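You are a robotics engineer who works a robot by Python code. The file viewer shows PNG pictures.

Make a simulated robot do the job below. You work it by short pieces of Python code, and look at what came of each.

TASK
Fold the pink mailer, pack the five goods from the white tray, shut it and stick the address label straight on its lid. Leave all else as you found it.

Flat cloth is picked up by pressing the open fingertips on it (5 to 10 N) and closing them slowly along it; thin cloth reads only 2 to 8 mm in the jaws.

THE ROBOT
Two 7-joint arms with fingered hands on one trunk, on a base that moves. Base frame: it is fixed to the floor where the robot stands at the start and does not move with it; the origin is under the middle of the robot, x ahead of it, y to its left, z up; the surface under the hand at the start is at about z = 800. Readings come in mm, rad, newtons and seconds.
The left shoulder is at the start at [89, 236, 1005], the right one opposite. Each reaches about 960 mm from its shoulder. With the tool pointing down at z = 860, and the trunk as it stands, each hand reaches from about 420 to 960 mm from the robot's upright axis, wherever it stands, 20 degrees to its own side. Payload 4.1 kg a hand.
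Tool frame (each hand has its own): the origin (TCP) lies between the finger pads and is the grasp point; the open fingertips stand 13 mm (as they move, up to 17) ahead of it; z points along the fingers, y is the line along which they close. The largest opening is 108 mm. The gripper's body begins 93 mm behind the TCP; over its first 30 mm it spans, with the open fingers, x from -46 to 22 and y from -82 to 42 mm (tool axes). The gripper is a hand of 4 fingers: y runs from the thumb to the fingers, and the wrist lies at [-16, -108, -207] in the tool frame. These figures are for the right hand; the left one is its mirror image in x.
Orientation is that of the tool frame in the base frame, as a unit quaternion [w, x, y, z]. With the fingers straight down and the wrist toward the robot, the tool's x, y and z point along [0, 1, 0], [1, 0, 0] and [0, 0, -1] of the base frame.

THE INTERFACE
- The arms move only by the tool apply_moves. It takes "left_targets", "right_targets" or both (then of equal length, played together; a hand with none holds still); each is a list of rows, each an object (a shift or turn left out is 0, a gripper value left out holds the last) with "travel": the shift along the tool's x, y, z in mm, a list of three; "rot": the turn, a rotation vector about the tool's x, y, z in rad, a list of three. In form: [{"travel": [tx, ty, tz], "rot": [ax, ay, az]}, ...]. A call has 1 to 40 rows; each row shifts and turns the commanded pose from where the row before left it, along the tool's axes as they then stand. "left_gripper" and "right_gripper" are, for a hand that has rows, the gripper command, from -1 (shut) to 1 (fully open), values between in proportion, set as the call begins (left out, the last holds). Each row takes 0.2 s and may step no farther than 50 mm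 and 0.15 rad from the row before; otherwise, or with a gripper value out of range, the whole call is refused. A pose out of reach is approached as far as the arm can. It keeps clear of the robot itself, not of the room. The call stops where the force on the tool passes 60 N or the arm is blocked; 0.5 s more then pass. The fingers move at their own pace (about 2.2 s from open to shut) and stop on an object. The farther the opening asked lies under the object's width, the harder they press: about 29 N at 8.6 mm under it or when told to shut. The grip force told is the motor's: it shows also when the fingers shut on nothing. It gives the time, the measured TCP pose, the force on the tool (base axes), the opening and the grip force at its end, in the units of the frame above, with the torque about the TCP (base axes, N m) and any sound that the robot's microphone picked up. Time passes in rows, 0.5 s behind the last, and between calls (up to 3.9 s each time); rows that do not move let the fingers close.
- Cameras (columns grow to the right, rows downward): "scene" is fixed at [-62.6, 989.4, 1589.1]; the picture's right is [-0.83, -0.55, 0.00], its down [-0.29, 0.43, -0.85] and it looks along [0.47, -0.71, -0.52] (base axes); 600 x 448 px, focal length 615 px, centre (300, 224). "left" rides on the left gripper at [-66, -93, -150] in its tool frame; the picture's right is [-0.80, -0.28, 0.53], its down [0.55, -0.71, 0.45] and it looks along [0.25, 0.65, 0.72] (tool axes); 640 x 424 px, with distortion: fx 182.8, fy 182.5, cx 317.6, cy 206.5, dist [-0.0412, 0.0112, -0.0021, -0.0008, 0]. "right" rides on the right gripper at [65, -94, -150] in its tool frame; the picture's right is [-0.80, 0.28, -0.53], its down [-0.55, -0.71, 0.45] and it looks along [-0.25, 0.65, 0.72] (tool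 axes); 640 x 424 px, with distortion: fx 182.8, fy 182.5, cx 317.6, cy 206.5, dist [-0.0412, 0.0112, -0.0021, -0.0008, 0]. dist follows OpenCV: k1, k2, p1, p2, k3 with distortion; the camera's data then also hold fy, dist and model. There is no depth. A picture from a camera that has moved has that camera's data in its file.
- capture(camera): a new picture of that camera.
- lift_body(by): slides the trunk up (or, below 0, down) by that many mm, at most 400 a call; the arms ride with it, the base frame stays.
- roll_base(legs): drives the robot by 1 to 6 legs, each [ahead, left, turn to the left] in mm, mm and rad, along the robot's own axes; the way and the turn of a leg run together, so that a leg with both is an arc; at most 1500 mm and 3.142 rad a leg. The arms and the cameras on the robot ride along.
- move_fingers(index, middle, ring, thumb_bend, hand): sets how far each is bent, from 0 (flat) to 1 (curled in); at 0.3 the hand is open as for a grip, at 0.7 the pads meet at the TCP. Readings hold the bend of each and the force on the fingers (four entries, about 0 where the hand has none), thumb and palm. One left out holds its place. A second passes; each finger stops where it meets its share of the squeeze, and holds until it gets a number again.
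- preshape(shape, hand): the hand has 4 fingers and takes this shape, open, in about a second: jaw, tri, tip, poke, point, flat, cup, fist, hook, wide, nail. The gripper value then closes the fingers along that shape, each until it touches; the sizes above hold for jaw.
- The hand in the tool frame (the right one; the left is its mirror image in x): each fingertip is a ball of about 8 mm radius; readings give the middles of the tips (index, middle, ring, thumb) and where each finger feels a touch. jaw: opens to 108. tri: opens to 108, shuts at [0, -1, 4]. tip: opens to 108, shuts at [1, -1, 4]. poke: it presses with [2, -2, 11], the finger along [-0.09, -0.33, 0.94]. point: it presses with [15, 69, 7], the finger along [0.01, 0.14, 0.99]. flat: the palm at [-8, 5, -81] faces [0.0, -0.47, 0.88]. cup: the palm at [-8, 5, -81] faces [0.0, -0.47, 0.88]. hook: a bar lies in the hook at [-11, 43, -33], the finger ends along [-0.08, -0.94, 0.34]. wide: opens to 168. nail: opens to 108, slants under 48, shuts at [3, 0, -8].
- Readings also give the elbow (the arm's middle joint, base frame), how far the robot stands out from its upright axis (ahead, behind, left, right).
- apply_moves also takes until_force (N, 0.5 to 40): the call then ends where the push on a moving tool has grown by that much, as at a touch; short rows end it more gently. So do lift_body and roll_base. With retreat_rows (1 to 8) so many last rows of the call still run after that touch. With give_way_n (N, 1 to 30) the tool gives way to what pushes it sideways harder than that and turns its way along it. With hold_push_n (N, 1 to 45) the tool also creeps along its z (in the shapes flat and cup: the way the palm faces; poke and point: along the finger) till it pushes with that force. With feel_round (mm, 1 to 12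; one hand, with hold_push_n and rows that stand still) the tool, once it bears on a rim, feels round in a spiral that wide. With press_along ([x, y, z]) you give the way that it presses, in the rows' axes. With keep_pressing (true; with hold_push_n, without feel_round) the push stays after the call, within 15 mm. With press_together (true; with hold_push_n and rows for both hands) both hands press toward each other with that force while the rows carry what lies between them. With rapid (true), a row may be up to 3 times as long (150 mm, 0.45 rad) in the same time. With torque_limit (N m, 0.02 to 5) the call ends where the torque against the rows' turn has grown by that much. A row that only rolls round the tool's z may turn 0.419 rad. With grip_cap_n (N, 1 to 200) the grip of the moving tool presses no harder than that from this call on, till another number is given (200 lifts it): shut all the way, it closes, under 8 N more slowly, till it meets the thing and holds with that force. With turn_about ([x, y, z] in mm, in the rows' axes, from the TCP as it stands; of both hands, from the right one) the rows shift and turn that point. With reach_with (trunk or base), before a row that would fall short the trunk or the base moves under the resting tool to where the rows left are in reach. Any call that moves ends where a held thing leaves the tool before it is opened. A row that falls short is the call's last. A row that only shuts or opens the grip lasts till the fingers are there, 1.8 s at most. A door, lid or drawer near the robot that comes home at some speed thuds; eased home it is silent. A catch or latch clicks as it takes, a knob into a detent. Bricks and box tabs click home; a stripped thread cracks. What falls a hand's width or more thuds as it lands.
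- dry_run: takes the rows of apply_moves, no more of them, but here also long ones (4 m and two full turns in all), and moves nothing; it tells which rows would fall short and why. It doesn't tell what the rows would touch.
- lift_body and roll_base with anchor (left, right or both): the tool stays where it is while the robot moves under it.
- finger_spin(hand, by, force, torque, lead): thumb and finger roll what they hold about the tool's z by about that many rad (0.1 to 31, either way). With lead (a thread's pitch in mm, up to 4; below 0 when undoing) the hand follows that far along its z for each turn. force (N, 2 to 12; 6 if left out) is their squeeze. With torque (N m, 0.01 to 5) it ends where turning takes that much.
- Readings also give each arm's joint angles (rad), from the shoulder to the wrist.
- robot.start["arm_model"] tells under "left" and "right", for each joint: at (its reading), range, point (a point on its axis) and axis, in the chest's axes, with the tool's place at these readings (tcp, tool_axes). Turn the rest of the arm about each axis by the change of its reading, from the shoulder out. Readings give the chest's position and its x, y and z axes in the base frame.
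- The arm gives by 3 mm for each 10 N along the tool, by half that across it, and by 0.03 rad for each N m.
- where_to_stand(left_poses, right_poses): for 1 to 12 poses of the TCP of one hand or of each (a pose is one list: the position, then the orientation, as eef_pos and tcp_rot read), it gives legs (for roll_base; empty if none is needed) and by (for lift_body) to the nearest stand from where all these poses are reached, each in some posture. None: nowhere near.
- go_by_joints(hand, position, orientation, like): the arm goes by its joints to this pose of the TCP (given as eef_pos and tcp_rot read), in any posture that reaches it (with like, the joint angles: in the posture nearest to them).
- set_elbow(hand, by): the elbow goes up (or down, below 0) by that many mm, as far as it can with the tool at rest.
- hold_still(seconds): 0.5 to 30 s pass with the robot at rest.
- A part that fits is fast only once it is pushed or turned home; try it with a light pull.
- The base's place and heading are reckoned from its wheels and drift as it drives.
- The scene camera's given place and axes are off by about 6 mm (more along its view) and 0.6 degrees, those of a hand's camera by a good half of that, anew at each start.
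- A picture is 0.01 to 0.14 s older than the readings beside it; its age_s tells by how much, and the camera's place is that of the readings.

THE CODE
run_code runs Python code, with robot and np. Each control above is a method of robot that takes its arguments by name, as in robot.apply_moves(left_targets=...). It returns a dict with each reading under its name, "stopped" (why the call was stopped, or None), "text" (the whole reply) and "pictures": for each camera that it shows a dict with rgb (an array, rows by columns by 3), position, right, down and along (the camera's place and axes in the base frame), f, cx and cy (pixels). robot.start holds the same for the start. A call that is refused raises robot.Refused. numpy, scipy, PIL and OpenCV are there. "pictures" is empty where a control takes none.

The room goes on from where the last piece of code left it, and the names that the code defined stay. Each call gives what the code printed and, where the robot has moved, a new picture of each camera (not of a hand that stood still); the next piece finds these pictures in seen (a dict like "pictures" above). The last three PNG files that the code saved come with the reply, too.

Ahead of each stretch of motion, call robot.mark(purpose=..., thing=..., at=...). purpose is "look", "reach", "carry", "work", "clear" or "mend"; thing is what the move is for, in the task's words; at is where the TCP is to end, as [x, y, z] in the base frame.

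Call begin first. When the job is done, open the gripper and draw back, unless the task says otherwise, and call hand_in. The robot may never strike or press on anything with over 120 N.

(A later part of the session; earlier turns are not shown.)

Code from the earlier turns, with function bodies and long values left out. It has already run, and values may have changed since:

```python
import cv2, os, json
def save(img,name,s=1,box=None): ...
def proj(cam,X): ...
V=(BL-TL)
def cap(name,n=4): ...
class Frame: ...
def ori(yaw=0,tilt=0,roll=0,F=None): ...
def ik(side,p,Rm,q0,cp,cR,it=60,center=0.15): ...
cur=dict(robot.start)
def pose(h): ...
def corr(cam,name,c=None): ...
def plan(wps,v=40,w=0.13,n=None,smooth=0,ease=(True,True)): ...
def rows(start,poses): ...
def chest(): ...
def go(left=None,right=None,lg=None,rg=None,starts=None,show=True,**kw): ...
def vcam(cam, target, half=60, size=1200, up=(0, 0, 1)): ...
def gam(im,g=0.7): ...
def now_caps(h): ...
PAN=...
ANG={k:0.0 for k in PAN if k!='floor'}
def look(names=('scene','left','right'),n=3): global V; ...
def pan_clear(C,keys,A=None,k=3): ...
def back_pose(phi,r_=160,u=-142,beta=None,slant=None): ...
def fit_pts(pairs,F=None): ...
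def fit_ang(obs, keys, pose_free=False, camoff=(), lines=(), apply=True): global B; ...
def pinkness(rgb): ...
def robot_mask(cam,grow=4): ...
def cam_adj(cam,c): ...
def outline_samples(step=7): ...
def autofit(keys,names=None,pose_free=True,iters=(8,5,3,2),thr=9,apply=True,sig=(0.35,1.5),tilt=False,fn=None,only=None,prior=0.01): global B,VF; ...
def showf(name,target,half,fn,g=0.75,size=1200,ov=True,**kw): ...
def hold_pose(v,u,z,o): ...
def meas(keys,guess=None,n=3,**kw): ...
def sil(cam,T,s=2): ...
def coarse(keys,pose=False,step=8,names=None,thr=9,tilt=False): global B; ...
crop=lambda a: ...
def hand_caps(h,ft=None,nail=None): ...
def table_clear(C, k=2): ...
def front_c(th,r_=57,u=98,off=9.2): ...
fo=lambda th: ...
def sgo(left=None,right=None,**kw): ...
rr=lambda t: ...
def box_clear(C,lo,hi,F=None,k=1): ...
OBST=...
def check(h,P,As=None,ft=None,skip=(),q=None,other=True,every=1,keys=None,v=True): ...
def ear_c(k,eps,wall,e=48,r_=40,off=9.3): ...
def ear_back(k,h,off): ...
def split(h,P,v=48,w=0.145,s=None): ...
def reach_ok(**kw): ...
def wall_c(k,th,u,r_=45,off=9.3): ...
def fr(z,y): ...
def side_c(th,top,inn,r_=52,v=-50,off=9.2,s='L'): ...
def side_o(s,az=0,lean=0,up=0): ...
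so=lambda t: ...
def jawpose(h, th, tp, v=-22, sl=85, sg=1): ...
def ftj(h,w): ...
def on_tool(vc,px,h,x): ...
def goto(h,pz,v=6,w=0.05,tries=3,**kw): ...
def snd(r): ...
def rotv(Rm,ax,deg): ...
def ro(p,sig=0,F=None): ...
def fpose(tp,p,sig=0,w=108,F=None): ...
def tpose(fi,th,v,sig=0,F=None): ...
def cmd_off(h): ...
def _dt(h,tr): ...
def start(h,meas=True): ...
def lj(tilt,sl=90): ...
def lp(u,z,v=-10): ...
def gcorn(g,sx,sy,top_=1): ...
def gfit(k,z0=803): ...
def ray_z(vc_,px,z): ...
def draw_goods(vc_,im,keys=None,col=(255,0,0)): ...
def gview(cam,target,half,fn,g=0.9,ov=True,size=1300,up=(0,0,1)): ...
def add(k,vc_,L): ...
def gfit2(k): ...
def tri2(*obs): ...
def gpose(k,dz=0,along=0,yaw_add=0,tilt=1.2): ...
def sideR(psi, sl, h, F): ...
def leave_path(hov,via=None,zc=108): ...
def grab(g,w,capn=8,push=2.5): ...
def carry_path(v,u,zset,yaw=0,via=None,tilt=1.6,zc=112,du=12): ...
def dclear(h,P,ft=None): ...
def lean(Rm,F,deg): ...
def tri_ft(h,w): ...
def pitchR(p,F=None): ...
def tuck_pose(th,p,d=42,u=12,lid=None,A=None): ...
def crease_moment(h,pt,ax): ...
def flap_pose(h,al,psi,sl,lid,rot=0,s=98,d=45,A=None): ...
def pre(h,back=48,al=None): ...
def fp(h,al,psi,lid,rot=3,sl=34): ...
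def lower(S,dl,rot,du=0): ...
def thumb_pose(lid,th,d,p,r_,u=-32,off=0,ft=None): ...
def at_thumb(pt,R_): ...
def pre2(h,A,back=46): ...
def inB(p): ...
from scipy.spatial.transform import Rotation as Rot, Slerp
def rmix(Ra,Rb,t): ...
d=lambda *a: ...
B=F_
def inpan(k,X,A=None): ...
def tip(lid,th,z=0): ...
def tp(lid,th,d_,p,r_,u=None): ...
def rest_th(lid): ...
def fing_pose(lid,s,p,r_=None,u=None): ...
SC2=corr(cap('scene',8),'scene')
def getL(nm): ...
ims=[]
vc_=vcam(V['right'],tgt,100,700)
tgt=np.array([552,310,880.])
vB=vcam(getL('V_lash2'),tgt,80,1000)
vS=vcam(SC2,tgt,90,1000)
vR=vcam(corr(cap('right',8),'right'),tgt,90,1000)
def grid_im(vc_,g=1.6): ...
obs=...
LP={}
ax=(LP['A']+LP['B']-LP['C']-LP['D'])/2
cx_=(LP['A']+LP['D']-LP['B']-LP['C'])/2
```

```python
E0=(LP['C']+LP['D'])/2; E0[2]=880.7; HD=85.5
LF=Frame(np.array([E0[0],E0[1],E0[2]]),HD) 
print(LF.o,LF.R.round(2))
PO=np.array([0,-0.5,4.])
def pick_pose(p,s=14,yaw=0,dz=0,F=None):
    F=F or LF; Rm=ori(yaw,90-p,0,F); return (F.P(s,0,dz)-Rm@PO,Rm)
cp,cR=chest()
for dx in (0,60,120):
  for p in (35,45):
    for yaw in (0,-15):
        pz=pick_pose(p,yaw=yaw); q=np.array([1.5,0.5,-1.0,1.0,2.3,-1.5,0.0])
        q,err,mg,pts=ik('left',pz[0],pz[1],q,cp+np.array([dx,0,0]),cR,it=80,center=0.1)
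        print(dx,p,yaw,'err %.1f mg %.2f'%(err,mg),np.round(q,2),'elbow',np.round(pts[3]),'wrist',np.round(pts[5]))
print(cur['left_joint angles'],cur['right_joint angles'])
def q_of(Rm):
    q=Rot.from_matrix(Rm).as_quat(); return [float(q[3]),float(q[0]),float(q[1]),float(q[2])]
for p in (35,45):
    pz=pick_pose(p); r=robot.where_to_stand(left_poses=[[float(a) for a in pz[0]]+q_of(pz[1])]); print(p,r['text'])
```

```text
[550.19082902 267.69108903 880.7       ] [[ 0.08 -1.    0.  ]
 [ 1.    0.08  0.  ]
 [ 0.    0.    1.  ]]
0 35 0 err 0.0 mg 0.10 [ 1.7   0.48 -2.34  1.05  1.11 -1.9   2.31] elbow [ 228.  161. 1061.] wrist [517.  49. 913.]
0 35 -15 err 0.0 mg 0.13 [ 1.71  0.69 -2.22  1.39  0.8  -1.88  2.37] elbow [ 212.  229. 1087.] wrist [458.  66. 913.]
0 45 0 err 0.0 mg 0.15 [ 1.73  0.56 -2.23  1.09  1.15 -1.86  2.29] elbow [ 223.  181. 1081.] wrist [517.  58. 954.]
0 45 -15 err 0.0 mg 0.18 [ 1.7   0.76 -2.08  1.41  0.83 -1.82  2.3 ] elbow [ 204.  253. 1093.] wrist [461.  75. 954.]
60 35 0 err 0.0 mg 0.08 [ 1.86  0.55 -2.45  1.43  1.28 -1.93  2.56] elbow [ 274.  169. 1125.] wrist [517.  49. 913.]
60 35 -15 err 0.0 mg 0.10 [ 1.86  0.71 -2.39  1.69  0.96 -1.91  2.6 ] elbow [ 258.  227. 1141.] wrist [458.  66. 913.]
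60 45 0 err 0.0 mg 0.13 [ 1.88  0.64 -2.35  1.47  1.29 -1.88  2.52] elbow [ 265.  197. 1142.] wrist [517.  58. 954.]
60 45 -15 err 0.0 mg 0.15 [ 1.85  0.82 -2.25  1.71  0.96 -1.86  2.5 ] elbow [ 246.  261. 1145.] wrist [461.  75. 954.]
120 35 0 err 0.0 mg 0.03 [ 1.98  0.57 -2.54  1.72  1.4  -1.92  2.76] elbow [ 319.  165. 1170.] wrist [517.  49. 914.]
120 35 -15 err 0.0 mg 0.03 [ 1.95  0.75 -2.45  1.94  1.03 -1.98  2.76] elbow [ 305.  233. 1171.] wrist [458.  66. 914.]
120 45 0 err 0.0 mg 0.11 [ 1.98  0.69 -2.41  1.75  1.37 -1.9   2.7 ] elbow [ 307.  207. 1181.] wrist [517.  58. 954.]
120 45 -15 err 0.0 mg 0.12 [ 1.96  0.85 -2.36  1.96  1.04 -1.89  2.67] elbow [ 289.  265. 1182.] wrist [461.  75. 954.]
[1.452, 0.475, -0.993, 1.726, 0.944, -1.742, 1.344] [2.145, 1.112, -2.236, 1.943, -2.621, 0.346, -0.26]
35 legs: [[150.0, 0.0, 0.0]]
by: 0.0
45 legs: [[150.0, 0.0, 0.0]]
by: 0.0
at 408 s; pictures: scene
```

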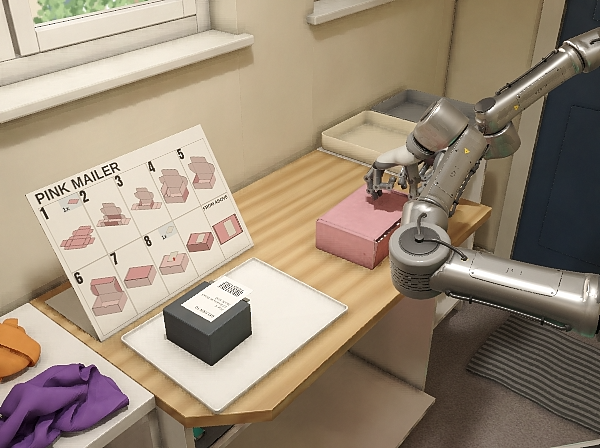

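```python
ANG.update(back=87.5,lid=94.5,tuck=84,dustL=89,dustR=89)
DF=Frame(np.array([*LF.P(34+53.5,0,0)[:2],800.]),HD-90); print(DF.o)
print(np.round(LF.inv(LP['dc']),1),np.round(LF.inv(LP['lip']),1))
pL,RL=pose('left')
def to_label(p,yaw=0,s=14):
    pk=pick_pose(p,s=s,yaw=yaw); pre=(pk[0]+LF.R@np.array([-16,0,6.]),pk[1]); pre2=(pk[0]+LF.R@np.array([-30,6,45.]),pk[1])
    mid=(np.array([470,60,965.]),rmix(RL,pk[1],.55))
    return plan([(pL,RL),(pL+np.array([0,15,20.]),rmix(RL,pk[1],.05)),mid,pre2,pre],v=40,w=.135,smooth=25),pk
for p in (35,40,45):
  for yaw in (0,-10):
    P,pk=to_label(p,yaw)
    r=robot.dry_run(left_targets=rows(pose('left'),P+[pk])); print(p,yaw,len(P),r['text'][:400].split('left fingertips')[0])
P,pk=to_label(35)
check('left',P+[pk],ft=tri_ft('left',44))
```

```text
[557.05599989 354.92135573 800.        ]
[33.6 58.4 -1.7] [24.7 50.4 -1.7]
35 0 16 every row is in reach

35 -10 15 every row is in reach

40 0 16 every row is in reach

40 -10 15 every row is in reach

45 0 16 every row is in reach

45 -10 15 every row is in reach

0 e0 m0.32 [ 1.7  1.  -1.7  1.4] [(30, 'idx3', 'lid'), (30, 'th3', 'front'), (31, 'mid3', 'lid')] [(103, 'idx3', 'table')] [(53, 'cam', 'cam')]
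1 e0 m0.33 [ 1.8  1.1 -1.7  1.5] [(42, 'th3', 'front'), (43, 'idx3', 'lid'), (44, 'mid3', 'lid')] [(116, 'idx3', 'table')] [(61, 'cam', 'cam')]
2 e0 m0.33 [ 1.8  1.1 -1.7  1.6] [(48, 'th3', 'front'), (50, 'th3', 'lid'), (50, 'th3', 'tuck')] [(121, 'th3', 'table')] [(72, 'cam', 'cam')]
3 e0 m0.32 [ 1.8  1.1 -1.7  1.7] [(53, 'th3', 'front'), (54, 'th3', 'lid'), (54, 'th3', 'tuck')] [(125, 'th3', 'table')] [(86, 'cam', 'cam')]
4 e0 m0.31 [ 1.8  1.1 -1.7  1.8] [(57, 'th3', 'lid'), (58, 'th3', 'front'), (58, 'th3', 'inL')] [(128, 'th3', 'table')] [(102, 'cam', 'cam')]
5 e0 m0.30 [ 1.8  1.1 -1.7  1.9] [(56, 'th3', 'inL'), (56, 'th3', 'outL'), (56, 'th3', 'topL')] [(132, 'th3', 'table')] [(120, 'cam', 'cam')]
6 e0 m0.28 [ 1.8  1.1 -1.7  2. ] [(63, 'th3', 'outL'), (63, 'th3', 'topL'), (65, 'th3', 'eFL')] [(135, 'th3', 'table')] [(142, 'cam', 'cam')]
7 e0 m0.26 [ 1.8  1.2 -1.7  2.1] [(78, 'th3', 'outL'), (78, 'th3', 'topL'), (80, 'th3', 'eFL')] [(137, 'th3', 'table')] [(151, 'wrist2', 'cam')]
8 e0 m0.24 [ 1.8  1.2 -1.8  2.2] [(93, 'th2', 'outL'), (93, 'th2', 'topL'), (95, 'th2', 'eFL')] [(133, 'th3', 'table')] [(161, 'wrist2', 'cam')]
9 e0 m0.22 [ 1.7  1.2 -1.8  2.2] [(105, 'wrist2', 'front'), (108, 'th2', 'outL'), (108, 'th2', 'topL')] [(122, 'th3', 'wtray')] [(177, 'wrist2', 'cam')]
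10 e0 m0.19 [ 1.6  1.2 -1.8  2.3] [(73, 'wrist2', 'front'), (78, 'wrist2', 'eFL'), (78, 'wrist2', 'inL')] [(114, 'th3', 'wtray')] [(185, 'wrist2', 'th3')]
11 e0 m0.16 [ 1.5  1.2 -1.9  2.3] [(42, 'wrist2', 'front'), (44, 'wrist2', 'inL'), (44, 'wrist2', 'outL')] [(106, 'th3', 'wtray')] [(187, 'wrist2', 'th3')]
12 e0 m0.12 [ 1.3  1.2 -1.9  2.3] [(16, 'wrist2', 'outL'), (16, 'wrist2', 'topL'), (18, 'wrist2', 'inL')] [(91, 'wrist2', 'table')] [(198, 'wrist2', 'th3')]
13 e0 m0.10 [ 1.2  1.2 -1.9  2.3] [(0, 'wrist2', 'outL'), (0, 'wrist2', 'topL'), (2, 'wrist2', 'eFL')] [(60, 'wrist2', 'table')] [(221, 'wrist2', 'th3')]
14 e0 m0.10 [ 1.1  1.2 -1.9  2.3] [(3, 'wrist2', 'outL'), (3, 'wrist2', 'topL'), (6, 'wrist2', 'eFL')] [(35, 'wrist2', 'table')] [(234, 'wrist2', 'th3')]
15 e0 m0.10 [ 1.1  1.2 -1.9  2.3] [(7, 'wrist2', 'outL'), (7, 'wrist2', 'topL'), (10, 'wrist2', 'eFL')] [(23, 'wrist2', 'table')] [(240, 'wrist2', 'th3')]
16 e0 m0.11 [ 1.   1.1 -1.9  2.3] [(22, 'wrist2', 'outL'), (22, 'wrist2', 'topL'), (26, 'wrist2', 'eFL')] [(17, 'wrist2', 'table')] [(256, 'wrist2', 'th3')]
at 408 s; pictures: scene
```

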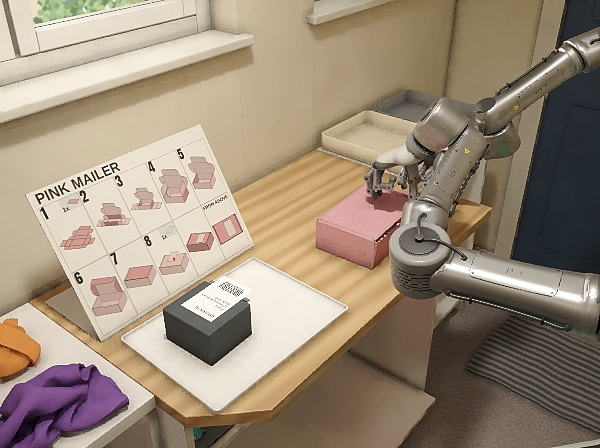

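```python
PP=43; SP=20
pk=pick_pose(PP,s=SP); pre=(pk[0]+LF.R@np.array([-18,0,5.]),pk[1]); pre2=(pk[0]+LF.R@np.array([-30,14,40.]),pk[1])
mid=(np.array([468,70,965.]),rmix(RL,pk[1],.55))
P=plan([(pL,RL),(pL+np.array([0,15,20.]),rmix(RL,pk[1],.05)),mid,pre2,pre],v=40,w=.135,smooth=25)
f44=tri_ft('left',44)
check('left',P+[pk],ft=f44)
for pz in P[-5:]+[pk]: print(np.round(LF.inv(pz[0]+pz[1]@f44[3]),1),np.round(LF.inv(pz[0]+pz[1]@f44[0]),1),np.round(LF.inv(pz[0]+pz[1]@f44[1]),1),np.round(LF.inv(pz[0]+pz[1]@f44[2]),1))
print(reach_ok(left=P+[pk]))
print(OBST.keys())
```

```text
0 e0 m0.32 [ 1.7  1.  -1.7  1.4] [(30, 'idx3', 'lid'), (30, 'mid3', 'lid'), (30, 'th3', 'front')] [(103, 'idx3', 'table')] [(54, 'cam', 'cam')]
1 e0 m0.33 [ 1.8  1.1 -1.7  1.5] [(42, 'th3', 'front'), (43, 'idx3', 'lid'), (44, 'mid3', 'lid')] [(115, 'idx3', 'table')] [(64, 'cam', 'cam')]
2 e0 m0.33 [ 1.8  1.1 -1.7  1.6] [(48, 'th3', 'front'), (51, 'th3', 'lid'), (51, 'th3', 'tuck')] [(122, 'th3', 'table')] [(78, 'cam', 'cam')]
3 e0 m0.33 [ 1.8  1.1 -1.7  1.7] [(53, 'th3', 'front'), (55, 'th3', 'lid'), (55, 'th3', 'tuck')] [(126, 'th3', 'table')] [(94, 'cam', 'cam')]
4 e0 m0.32 [ 1.8  1.1 -1.7  1.8] [(57, 'th3', 'inL'), (57, 'th3', 'topL'), (58, 'th3', 'lid')] [(129, 'th3', 'table')] [(112, 'cam', 'cam')]
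5 e0 m0.31 [ 1.8  1.2 -1.7  1.9] [(57, 'th3', 'outL'), (57, 'th3', 'topL'), (58, 'th3', 'inL')] [(133, 'th3', 'table')] [(133, 'cam', 'cam')]
6 e0 m0.30 [ 1.8  1.2 -1.7  2. ] [(67, 'th3', 'outL'), (67, 'th3', 'topL'), (69, 'th3', 'eFL')] [(137, 'th3', 'table')] [(156, 'cam', 'cam')]
7 e0 m0.28 [ 1.8  1.2 -1.7  2.1] [(84, 'th3', 'outL'), (84, 'th3', 'topL'), (86, 'th3', 'eFL')] [(139, 'th3', 'table')] [(170, 'wrist2', 'cam')]
8 e0 m0.26 [ 1.8  1.2 -1.7  2.1] [(101, 'th2', 'outL'), (101, 'th2', 'topL'), (102, 'th3', 'outL')] [(134, 'th3', 'table')] [(180, 'wrist2', 'cam')]
9 e0 m0.24 [ 1.7  1.2 -1.8  2.2] [(116, 'th2', 'outL'), (116, 'th2', 'topL'), (118, 'th3', 'outL')] [(123, 'th3', 'wtray')] [(193, 'wrist2', 'cam')]
10 e0 m0.22 [ 1.6  1.2 -1.8  2.3] [(93, 'wrist2', 'front'), (96, 'wrist2', 'eFL'), (96, 'wrist2', 'inL')] [(114, 'th3', 'wtray')] [(204, 'wrist2', 'th3')]
11 e0 m0.19 [ 1.5  1.2 -1.8  2.3] [(66, 'wrist2', 'front'), (66, 'wrist2', 'outL'), (67, 'wrist2', 'inL')] [(106, 'th3', 'wtray')] [(205, 'wrist2', 'th3')]
12 e0 m0.16 [ 1.4  1.3 -1.8  2.3] [(43, 'wrist2', 'outL'), (43, 'wrist2', 'topL'), (45, 'wrist2', 'front')] [(97, 'th3', 'wtray')] [(212, 'wrist2', 'th3')]
13 e0 m0.14 [ 1.2  1.2 -1.9  2.3] [(24, 'wrist2', 'outL'), (24, 'wrist2', 'topL'), (27, 'wrist2', 'eFL')] [(75, 'cam', 'card')] [(228, 'wrist2', 'th3')]
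14 e0 m0.14 [ 1.1  1.2 -1.9  2.3] [(16, 'wrist2', 'outL'), (16, 'wrist2', 'topL'), (20, 'wrist2', 'eFL')] [(63, 'cam', 'card')] [(238, 'wrist2', 'th3')]
15 e0 m0.14 [ 1.1  1.2 -1.9  2.3] [(14, 'wrist2', 'outL'), (14, 'wrist2', 'topL'), (19, 'wrist2', 'eFL')] [(53, 'th3', 'wtray')] [(242, 'wrist2', 'th3')]
16 e0 m0.15 [ 1.1  1.1 -1.9  2.3] [(30, 'wrist2', 'outL'), (30, 'wrist2', 'topL'), (34, 'wrist2', 'eFL')] [(48, 'th3', 'wtray')] [(260, 'wrist2', 'th3')]
[-101.7   42.5   37. ] [-60.4  16.7  72.7] [-55.8  34.8  74.3] [-121.4   66.2  106.4]
[-69.5  30.5  28.5] [-27.7  11.   67.5] [-25.2  29.6  68.4] [-95.3  55.2  95.5]
[-36.9  16.4  13.2] [ 4.6  2.9 54.9] [ 5.3 21.7 55. ] [-68.3  41.3  77.7]
[-23.4   6.7  -6. ] [17.9 -5.3 36.3] [18.1 13.5 36.2] [-56.2  31.6  57.8]
[-18.9   2.4 -15.8] [22.3 -9.3 26.6] [22.5  9.5 26.5] [-51.9  27.3  47.9]
[ -0.9   2.4 -20.8] [40.3 -9.3 21.6] [40.5  9.5 21.5] [-33.9  27.3  42.9]
True
dict_keys(['beige', 'wtray', 'card'])
at 408 s; pictures: scene
```

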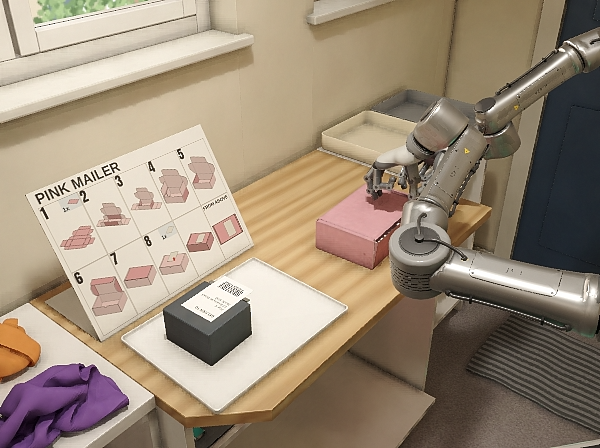

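```python
stop1=(pk[0]+LF.R@np.array([-34,14,42.]),pk[1])
P=plan([(pL,RL),(pL+np.array([0,15,20.]),rmix(RL,pk[1],.05)),mid,stop1],v=40,w=.135,smooth=25)
robot.mark(purpose='reach',thing='address label',at=[float(a) for a in pk[0]])
r=sgo(left=P,lg=44); snd(r)
print(np.round(cur['left_joint angles'],2),cur['left_elbow'])
C=now_caps('left'); print(pan_clear(C,list(PAN),ANG,400)[:3])
look(n=5)
vL=vcam(V['left'],LF.P(45,0,0),90,1000); vS=vcam(V['scene'],LF.P(20,0,0),110,1000)
def draw_label(vc_,im,F=None,L=114.3,W=76.2,col=(0,160,255)):
    F=F or LF; X=np.array([F.P(0,-W/2,0),F.P(L,-W/2,0),F.P(L,W/2,0),F.P(0,W/2,0)]); uv=proj(vc_,X)
    for a in uv: cv2.circle(im,(int(round(a[0])),int(round(a[1]))),4,col,1,cv2.LINE_AA)
    return im
save(draw_label(vL,gam(vL['rgb'],1.3).copy()),'a.png'); save(draw_label(vS,gam(vS['rgb'],1.3).copy()),'b.png')
```

```text
t 411.6 stopped: None | 
  left box [ 43.7 380.4 124.3] F [-0.5 -0.3 -0.9] w 45.0 g 0.0 ff [0.1, 0.0, 0.1, 0.1, 0.1, 0.1]
  tips [[55.0, 403.8, 142.9], [40.3, 361.2, 99.7]] touch None [] mean [0. 0. 0.]
   left rows 15 meas-aim [ 2.  -2.1 -1.5] deg 0.29
[ 1.81  0.58 -2.19  1.21  1.15 -1.97  2.3 ] [217.5, 179.0, 1112.7]
[(23, 'wrist2', 'outL'), (23, 'wrist2', 'topL'), (26, 'wrist2', 'eFL')]
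at 412 s; pictures: scene, left, a.png, b.png
```

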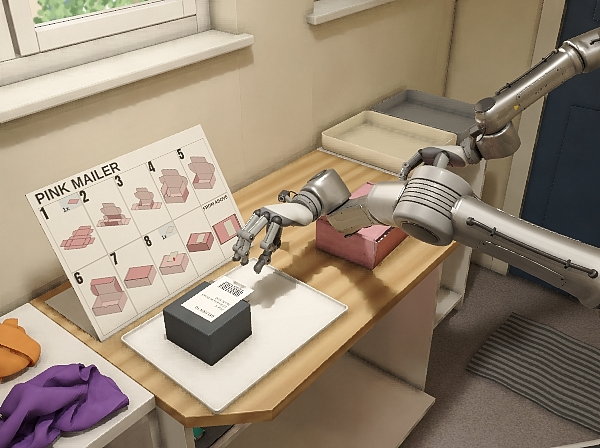

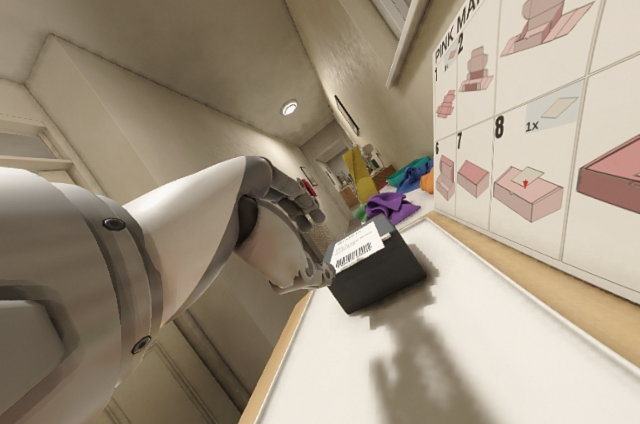

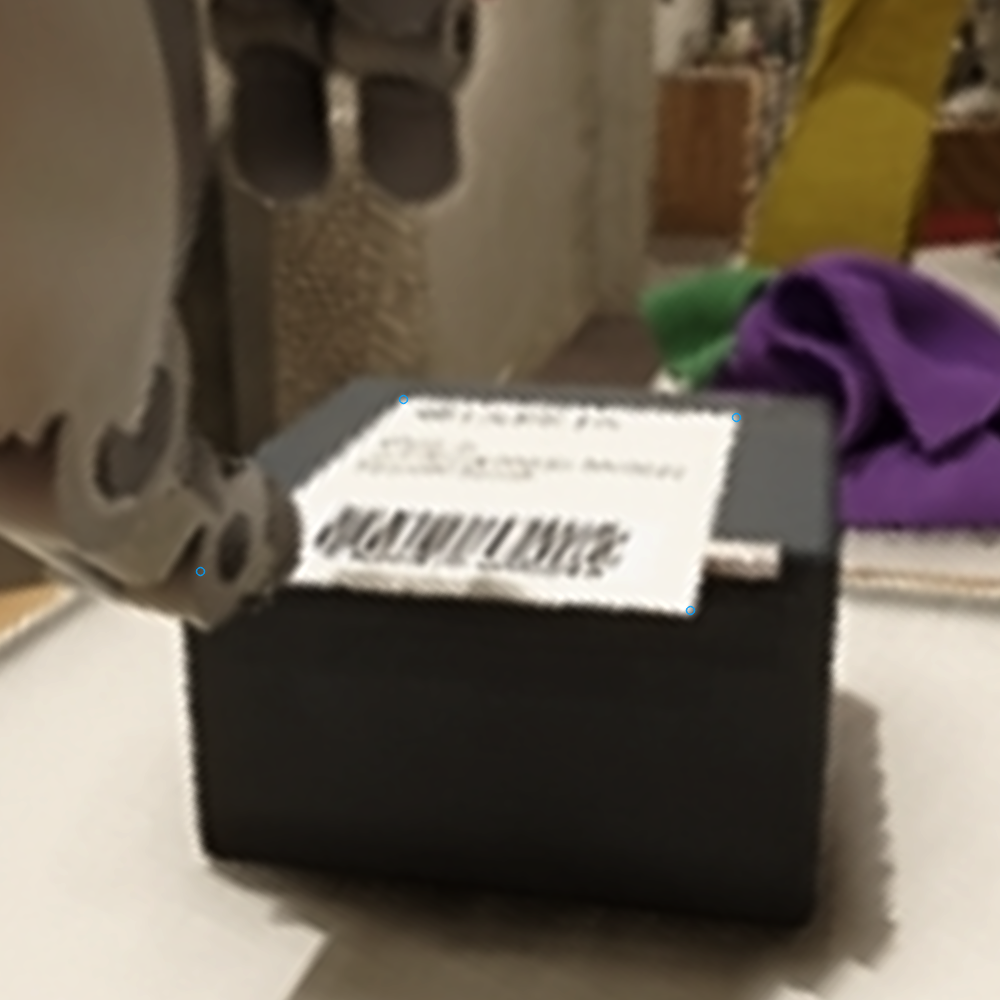

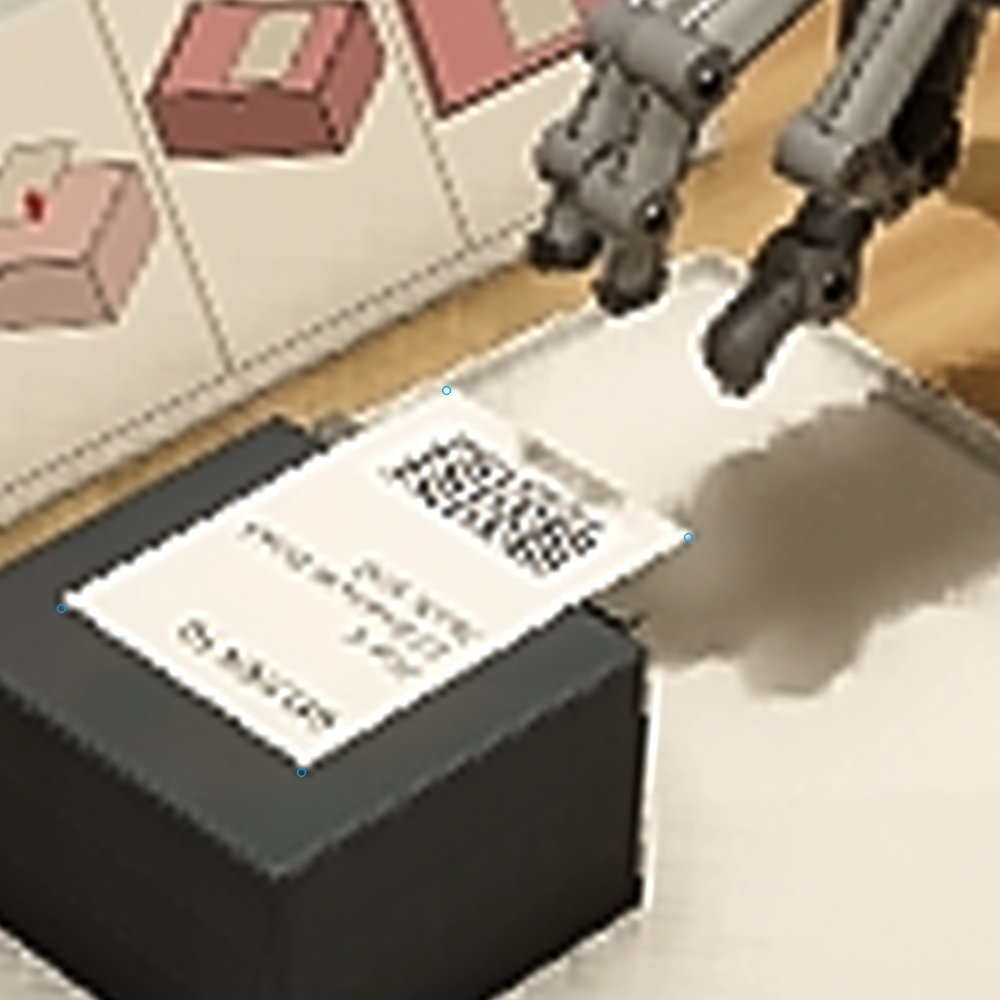

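```python
LF.o[2]=880.3
pk=pick_pose(PP,s=SP)
c_=start('left'); pm=pose('left'); print('cmd-meas',np.round(c_[0]-pm[0],1))
P=plan([c_,(pk[0]+LF.R@np.array([-19,3,12.]),pk[1]),(pk[0]+LF.R@np.array([-12,0,2.]),pk[1]),pk],v=9,w=.1,smooth=6)
q_,w_=check('left',P,ft=f44,every=2)
for pz in P: print(np.round(LF.inv(pz[0]+pz[1]@f44[3]),1),np.round(LF.inv(pz[0]+pz[1]@f44[0]),1))
print(reach_ok(left=P))
vR=vcam(V['right'],np.array([510,20,890.]),130,900); save(vR['rgb'],'a.png')
```

```text
cmd-meas [-1.9  1.7  1.7]
0 e0 m0.13 [ 1.2  1.3 -1.9  2.3] [(26, 'wrist2', 'outL'), (26, 'wrist2', 'topL'), (29, 'wrist2', 'eFL')] [(71, 'cam', 'card')] [(229, 'wrist2', 'th3')]
2 e0 m0.13 [ 1.2  1.2 -1.9  2.3] [(20, 'wrist2', 'outL'), (20, 'wrist2', 'topL'), (23, 'wrist2', 'eFL')] [(66, 'cam', 'card')] [(234, 'wrist2', 'th3')]
4 e0 m0.14 [ 1.1  1.2 -1.9  2.3] [(17, 'wrist2', 'outL'), (17, 'wrist2', 'topL'), (21, 'wrist2', 'eFL')] [(61, 'th3', 'wtray')] [(241, 'wrist2', 'th3')]
6 e0 m0.14 [ 1.1  1.2 -1.9  2.3] [(23, 'wrist2', 'outL'), (23, 'wrist2', 'topL'), (27, 'wrist2', 'eFL')] [(49, 'th3', 'wtray')] [(252, 'wrist2', 'th3')]
8 e0 m0.14 [ 1.1  1.1 -1.9  2.3] [(30, 'wrist2', 'outL'), (30, 'wrist2', 'topL'), (34, 'wrist2', 'eFL')] [(47, 'th3', 'wtray')] [(260, 'wrist2', 'th3')]
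[-34.   15.4  19. ] [ 7.3  3.6 61.4]
[-31.3  13.5  13.6] [10.   1.7 56. ]
[-27.7  10.9   6.5] [13.6 -0.8 48.9]
[-24.    8.4  -0.7] [17.3 -3.4 41.8]
[-20.2   5.9  -7.7] [21.1 -5.8 34.7]
[-15.5   3.8 -14.4] [25.8 -7.9 28.1]
[ -8.7   2.6 -19. ] [32.6 -9.1 23.5]
[ -3.4   2.5 -20.3] [37.9 -9.3 22.1]
[ -0.9   2.4 -20.8] [40.3 -9.3 21.6]
True
at 412 s; pictures: scene, a.png
```

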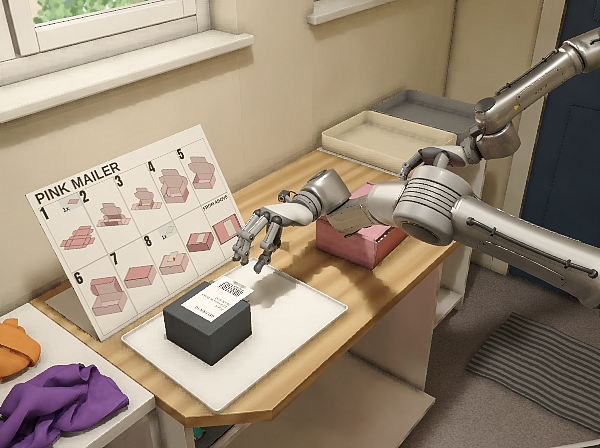

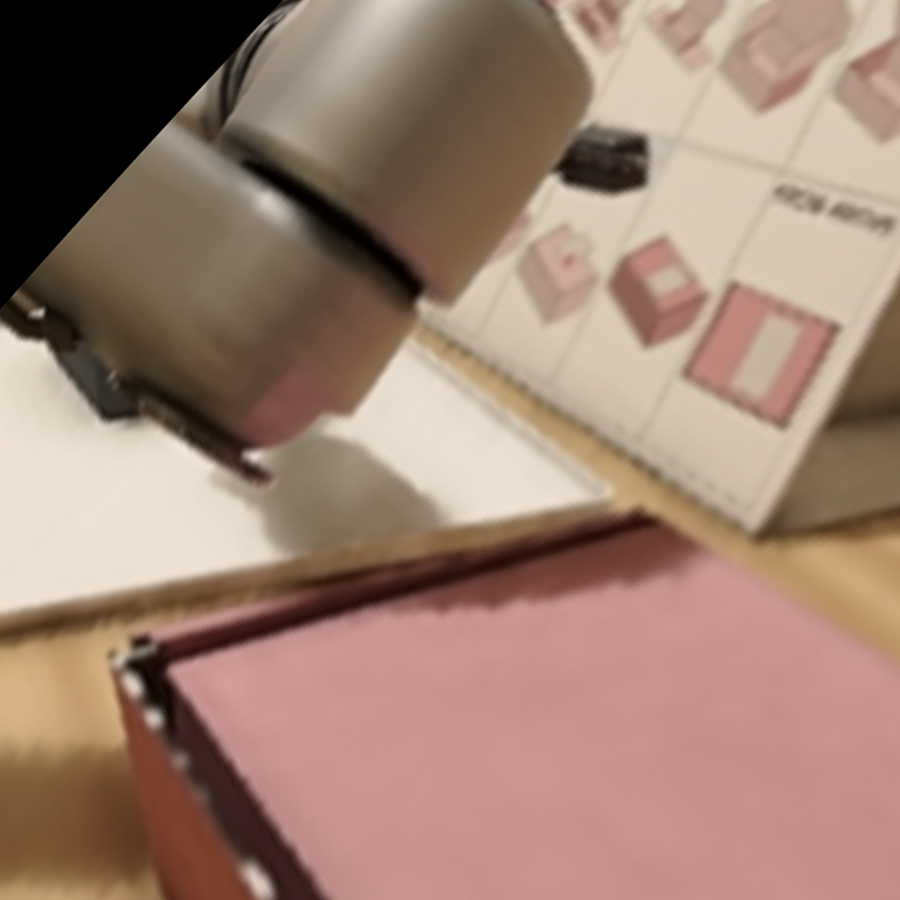

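```python
vS2=vcam(V['scene'],np.array([490,30,920.]),130,900); im=gam(vS2['rgb'],0.8).copy()
for z in (880,890,900,910,920,930,940):
    X=ray_z(vR,(270,482),z); uv=proj(vS2,X); print(z,np.round(X),np.round(uv)); cv2.circle(im,(int(uv[0]),int(uv[1])),4,(0,255,255),1); cv2.putText(im,str(z),(int(uv[0])+5,int(uv[1])),0,0.4,(0,255,255),1)
save(im,'a.png')
print([ (n,np.round(a),np.round(b)) for a,b,r_,n in now_caps('left') if n.startswith('wrist')])
print(np.round(B.P(0,117,76)))
```

```text
880 [465.  47. 880.] [495. 618.]
890 [456.  26. 890.] [558. 563.]
900 [447.   5. 900.] [621. 509.]
910 [438. -16. 910.] [683. 455.]
920 [429. -37. 920.] [744. 402.]
930 [420. -58. 930.] [805. 349.]
940 [411. -79. 940.] [865. 297.]
[('wrist', array([508.,  81., 980.]), array([504.,  27., 985.])), ('wrist2', array([509.,  27., 991.]), array([453.,  25., 930.]))]
[479. -10. 876.]
at 412 s; pictures: a.png
```

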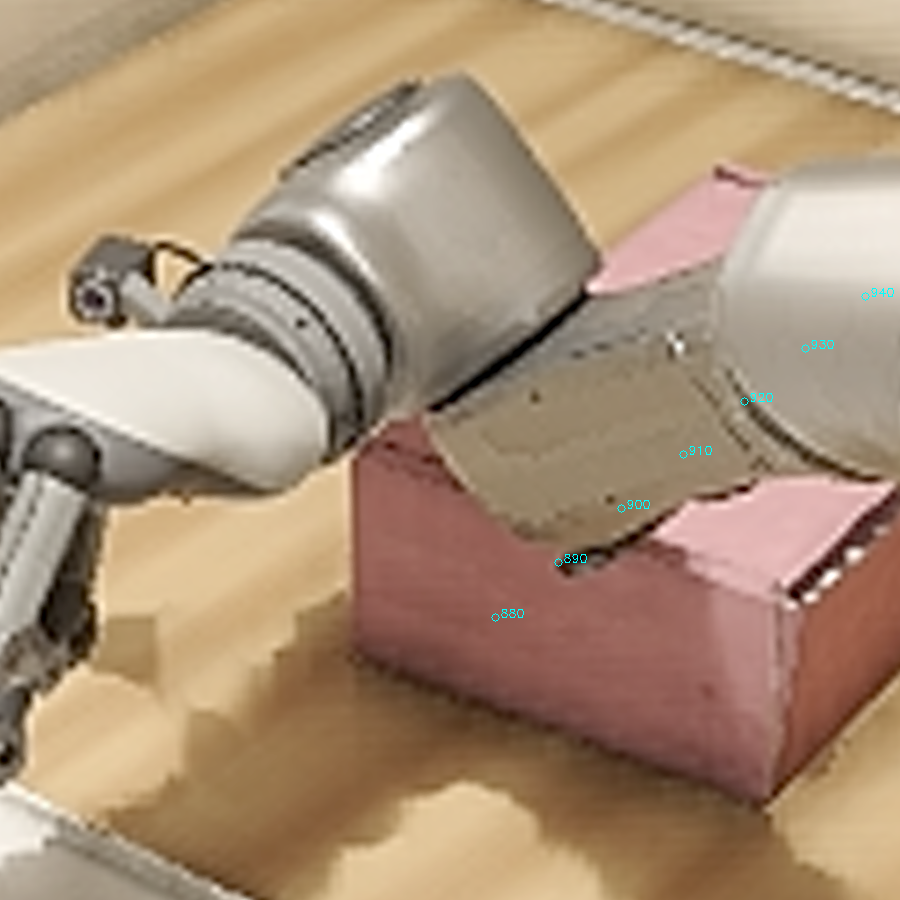

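```python
robot.mark(purpose='reach',thing='address label',at=[float(a) for a in pk[0]])
r=sgo(left=P,until_force=4); snd(r)
p_,R_=pose('left'); ftm=np.array(cur['left_fingertips']); print([np.round(LF.inv(p_+R_@t),1).tolist() for t in ftm]); print(np.round(cur['left_joint angles'],2))
look(n=4)
vL=vcam(V['left'],LF.P(25,0,0),60,1000); vS=vcam(V['scene'],LF.P(20,0,0),90,1000)
save(draw_label(vL,gam(vL['rgb'],0.9).copy()),'a.png'); save(draw_label(vS,gam(vS['rgb'],1.1).copy()),'b.png')
```

```text
t 415.6 stopped: None | 
  left box [ 55.5 415.6  82. ] F [ 0.1 -0.7  0.4] w 45.0 g 0.1 ff [0.0, 0.0, 0.0, 0.0, 0.0, 0.0]
  tips [[66.8, 439.1, 100.6], [52.1, 396.5, 57.4]] touch None [] mean [0. 0. 0.]
   left rows 9 meas-aim [-1.  -0.4 -1.4] deg 0.2
[[40.7, -9.7, 20.3], [39.9, 9.9, 20.4], [-32.1, 27.9, 36.8], [-2.3, 3.9, -22.9]]
[ 1.72  0.56 -2.22  1.11  1.11 -1.88  2.3 ]
at 416 s; pictures: scene, left, a.png, b.png
```

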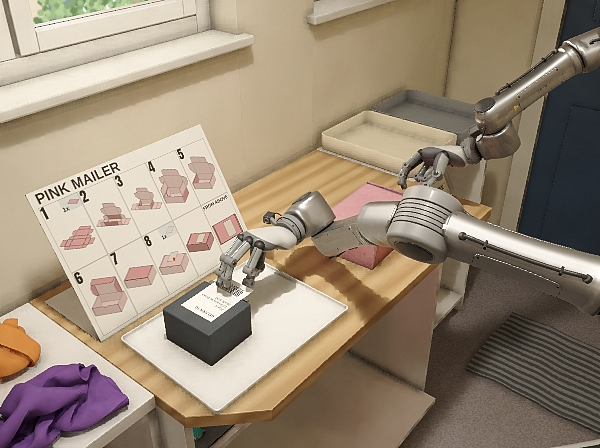

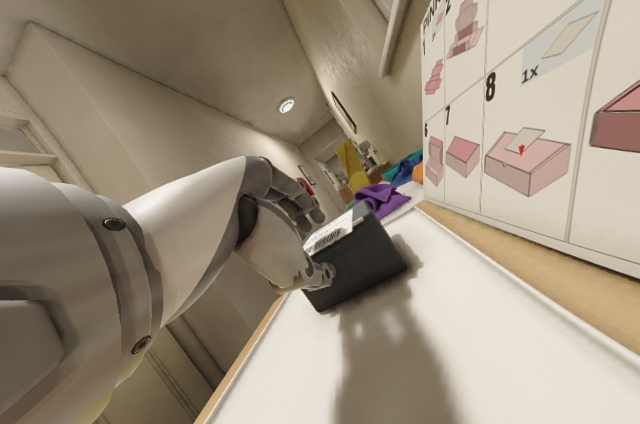

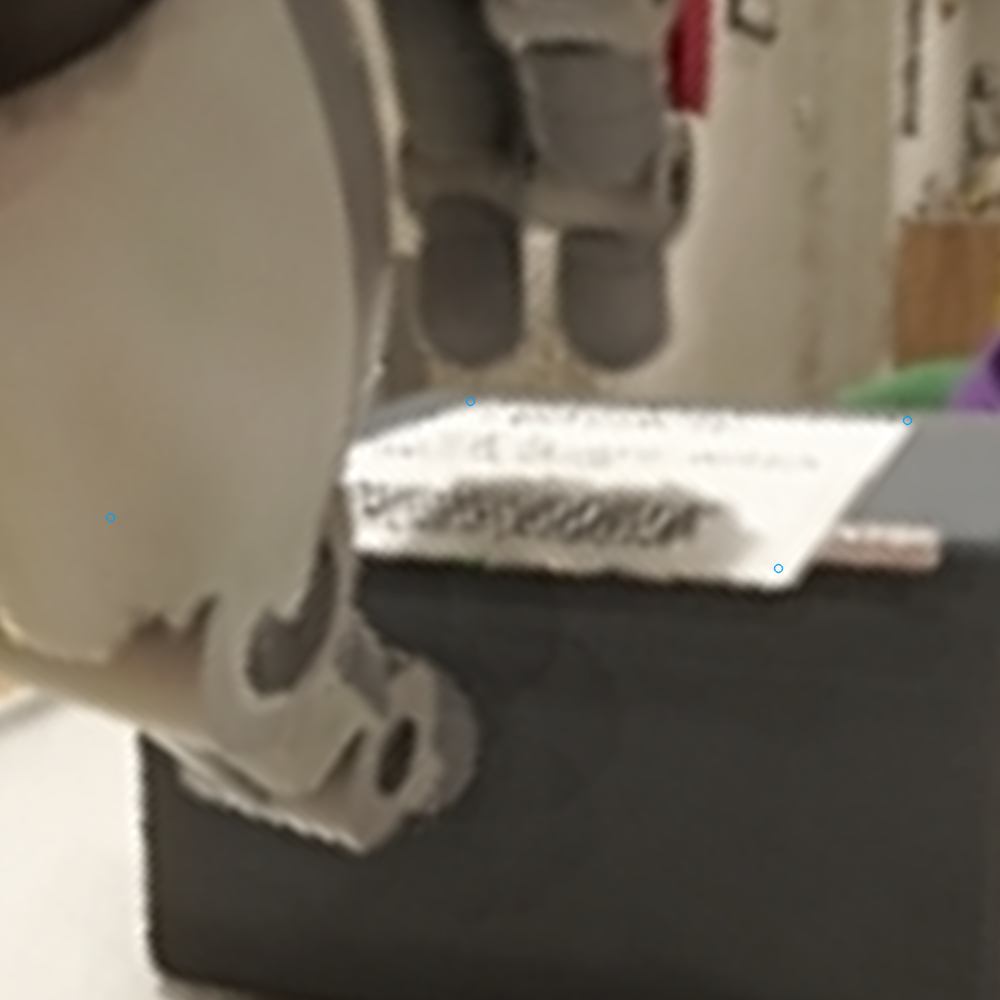

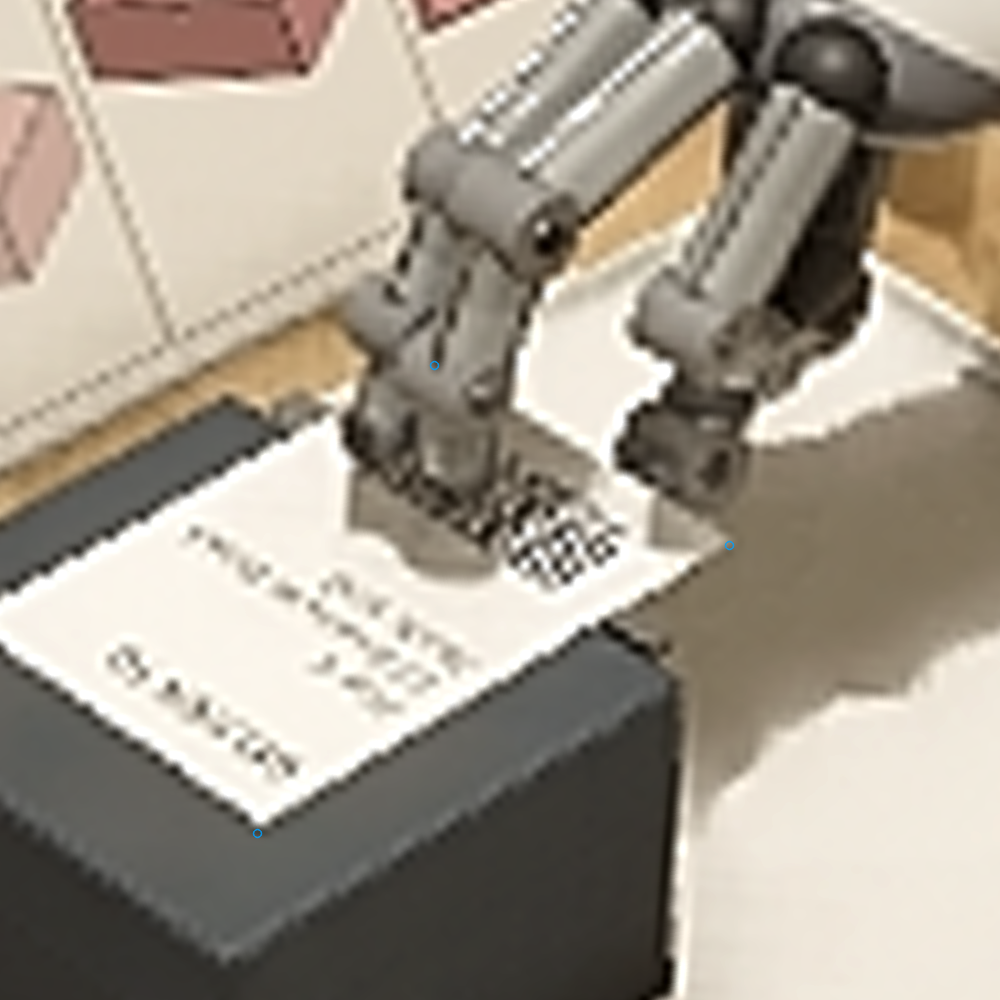

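```python
c_=start('left')
robot.mark(purpose='reach',thing='address label',at=[float(a) for a in pose('left')[0]])
r=go(left=[c_]*2,lg=0,grip_cap_n=5); snd(r)
p_,R_=pose('left'); ftm=np.array(cur['left_fingertips']); print([np.round(LF.inv(p_+R_@t),1).tolist() for t in ftm]); print(cur.get('left_touch'),[np.round(LF.inv(p_+R_@np.array(t)),1) for t in (cur.get('left_touch') or []) if t is not None])
look(n=4)
vL=vcam(V['left'],LF.P(25,0,0),60,1000); vS=vcam(V['scene'],LF.P(30,0,0),90,1000)
save(draw_label(vL,gam(vL['rgb'],0.9).copy()),'a.png'); save(draw_label(vS,gam(vS['rgb'],1.1).copy()),'b.png')
```

```text
t 418.4 stopped: None | 
  left box [ 56.3 415.7  85.4] F [-0.4 -0.3  4.2] w 5.4 g 5.4 ff [4.7, 2.2, 0.0, 0.0, 2.4, 0.0]
  tips [[66.7, 424.5, 86.7], [56.4, 408.4, 75.0]] touch [[-9.8, 1.5, 8.9], [5.0, 5.5, 12.5], None, [-0.9, -11.0, -11.0]] [[66.3, 423.0, 80.5], [51.7, 428.7, 81.0], [56.8, 400.1, 84.8]] mean [ 0.01 -0.06  1.47]
   left rows 2 meas-aim [-0.3 -0.6  2.4] deg 0.36
[[26.1, -10.0, 6.4], [25.5, 8.6, 7.3], [-34.6, 27.2, 44.1], [9.8, 0.0, -5.3]]
[[-9.8, 1.5, 8.9], [5.0, 5.5, 12.5], None, [-0.9, -11.0, -11.0]] [array([24.6, -9.6,  0.2]), array([30. ,  5.2,  0.7]), array([ 1.5, -0.7,  4.5])]
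at 419 s; pictures: scene, left, a.png, b.png
```

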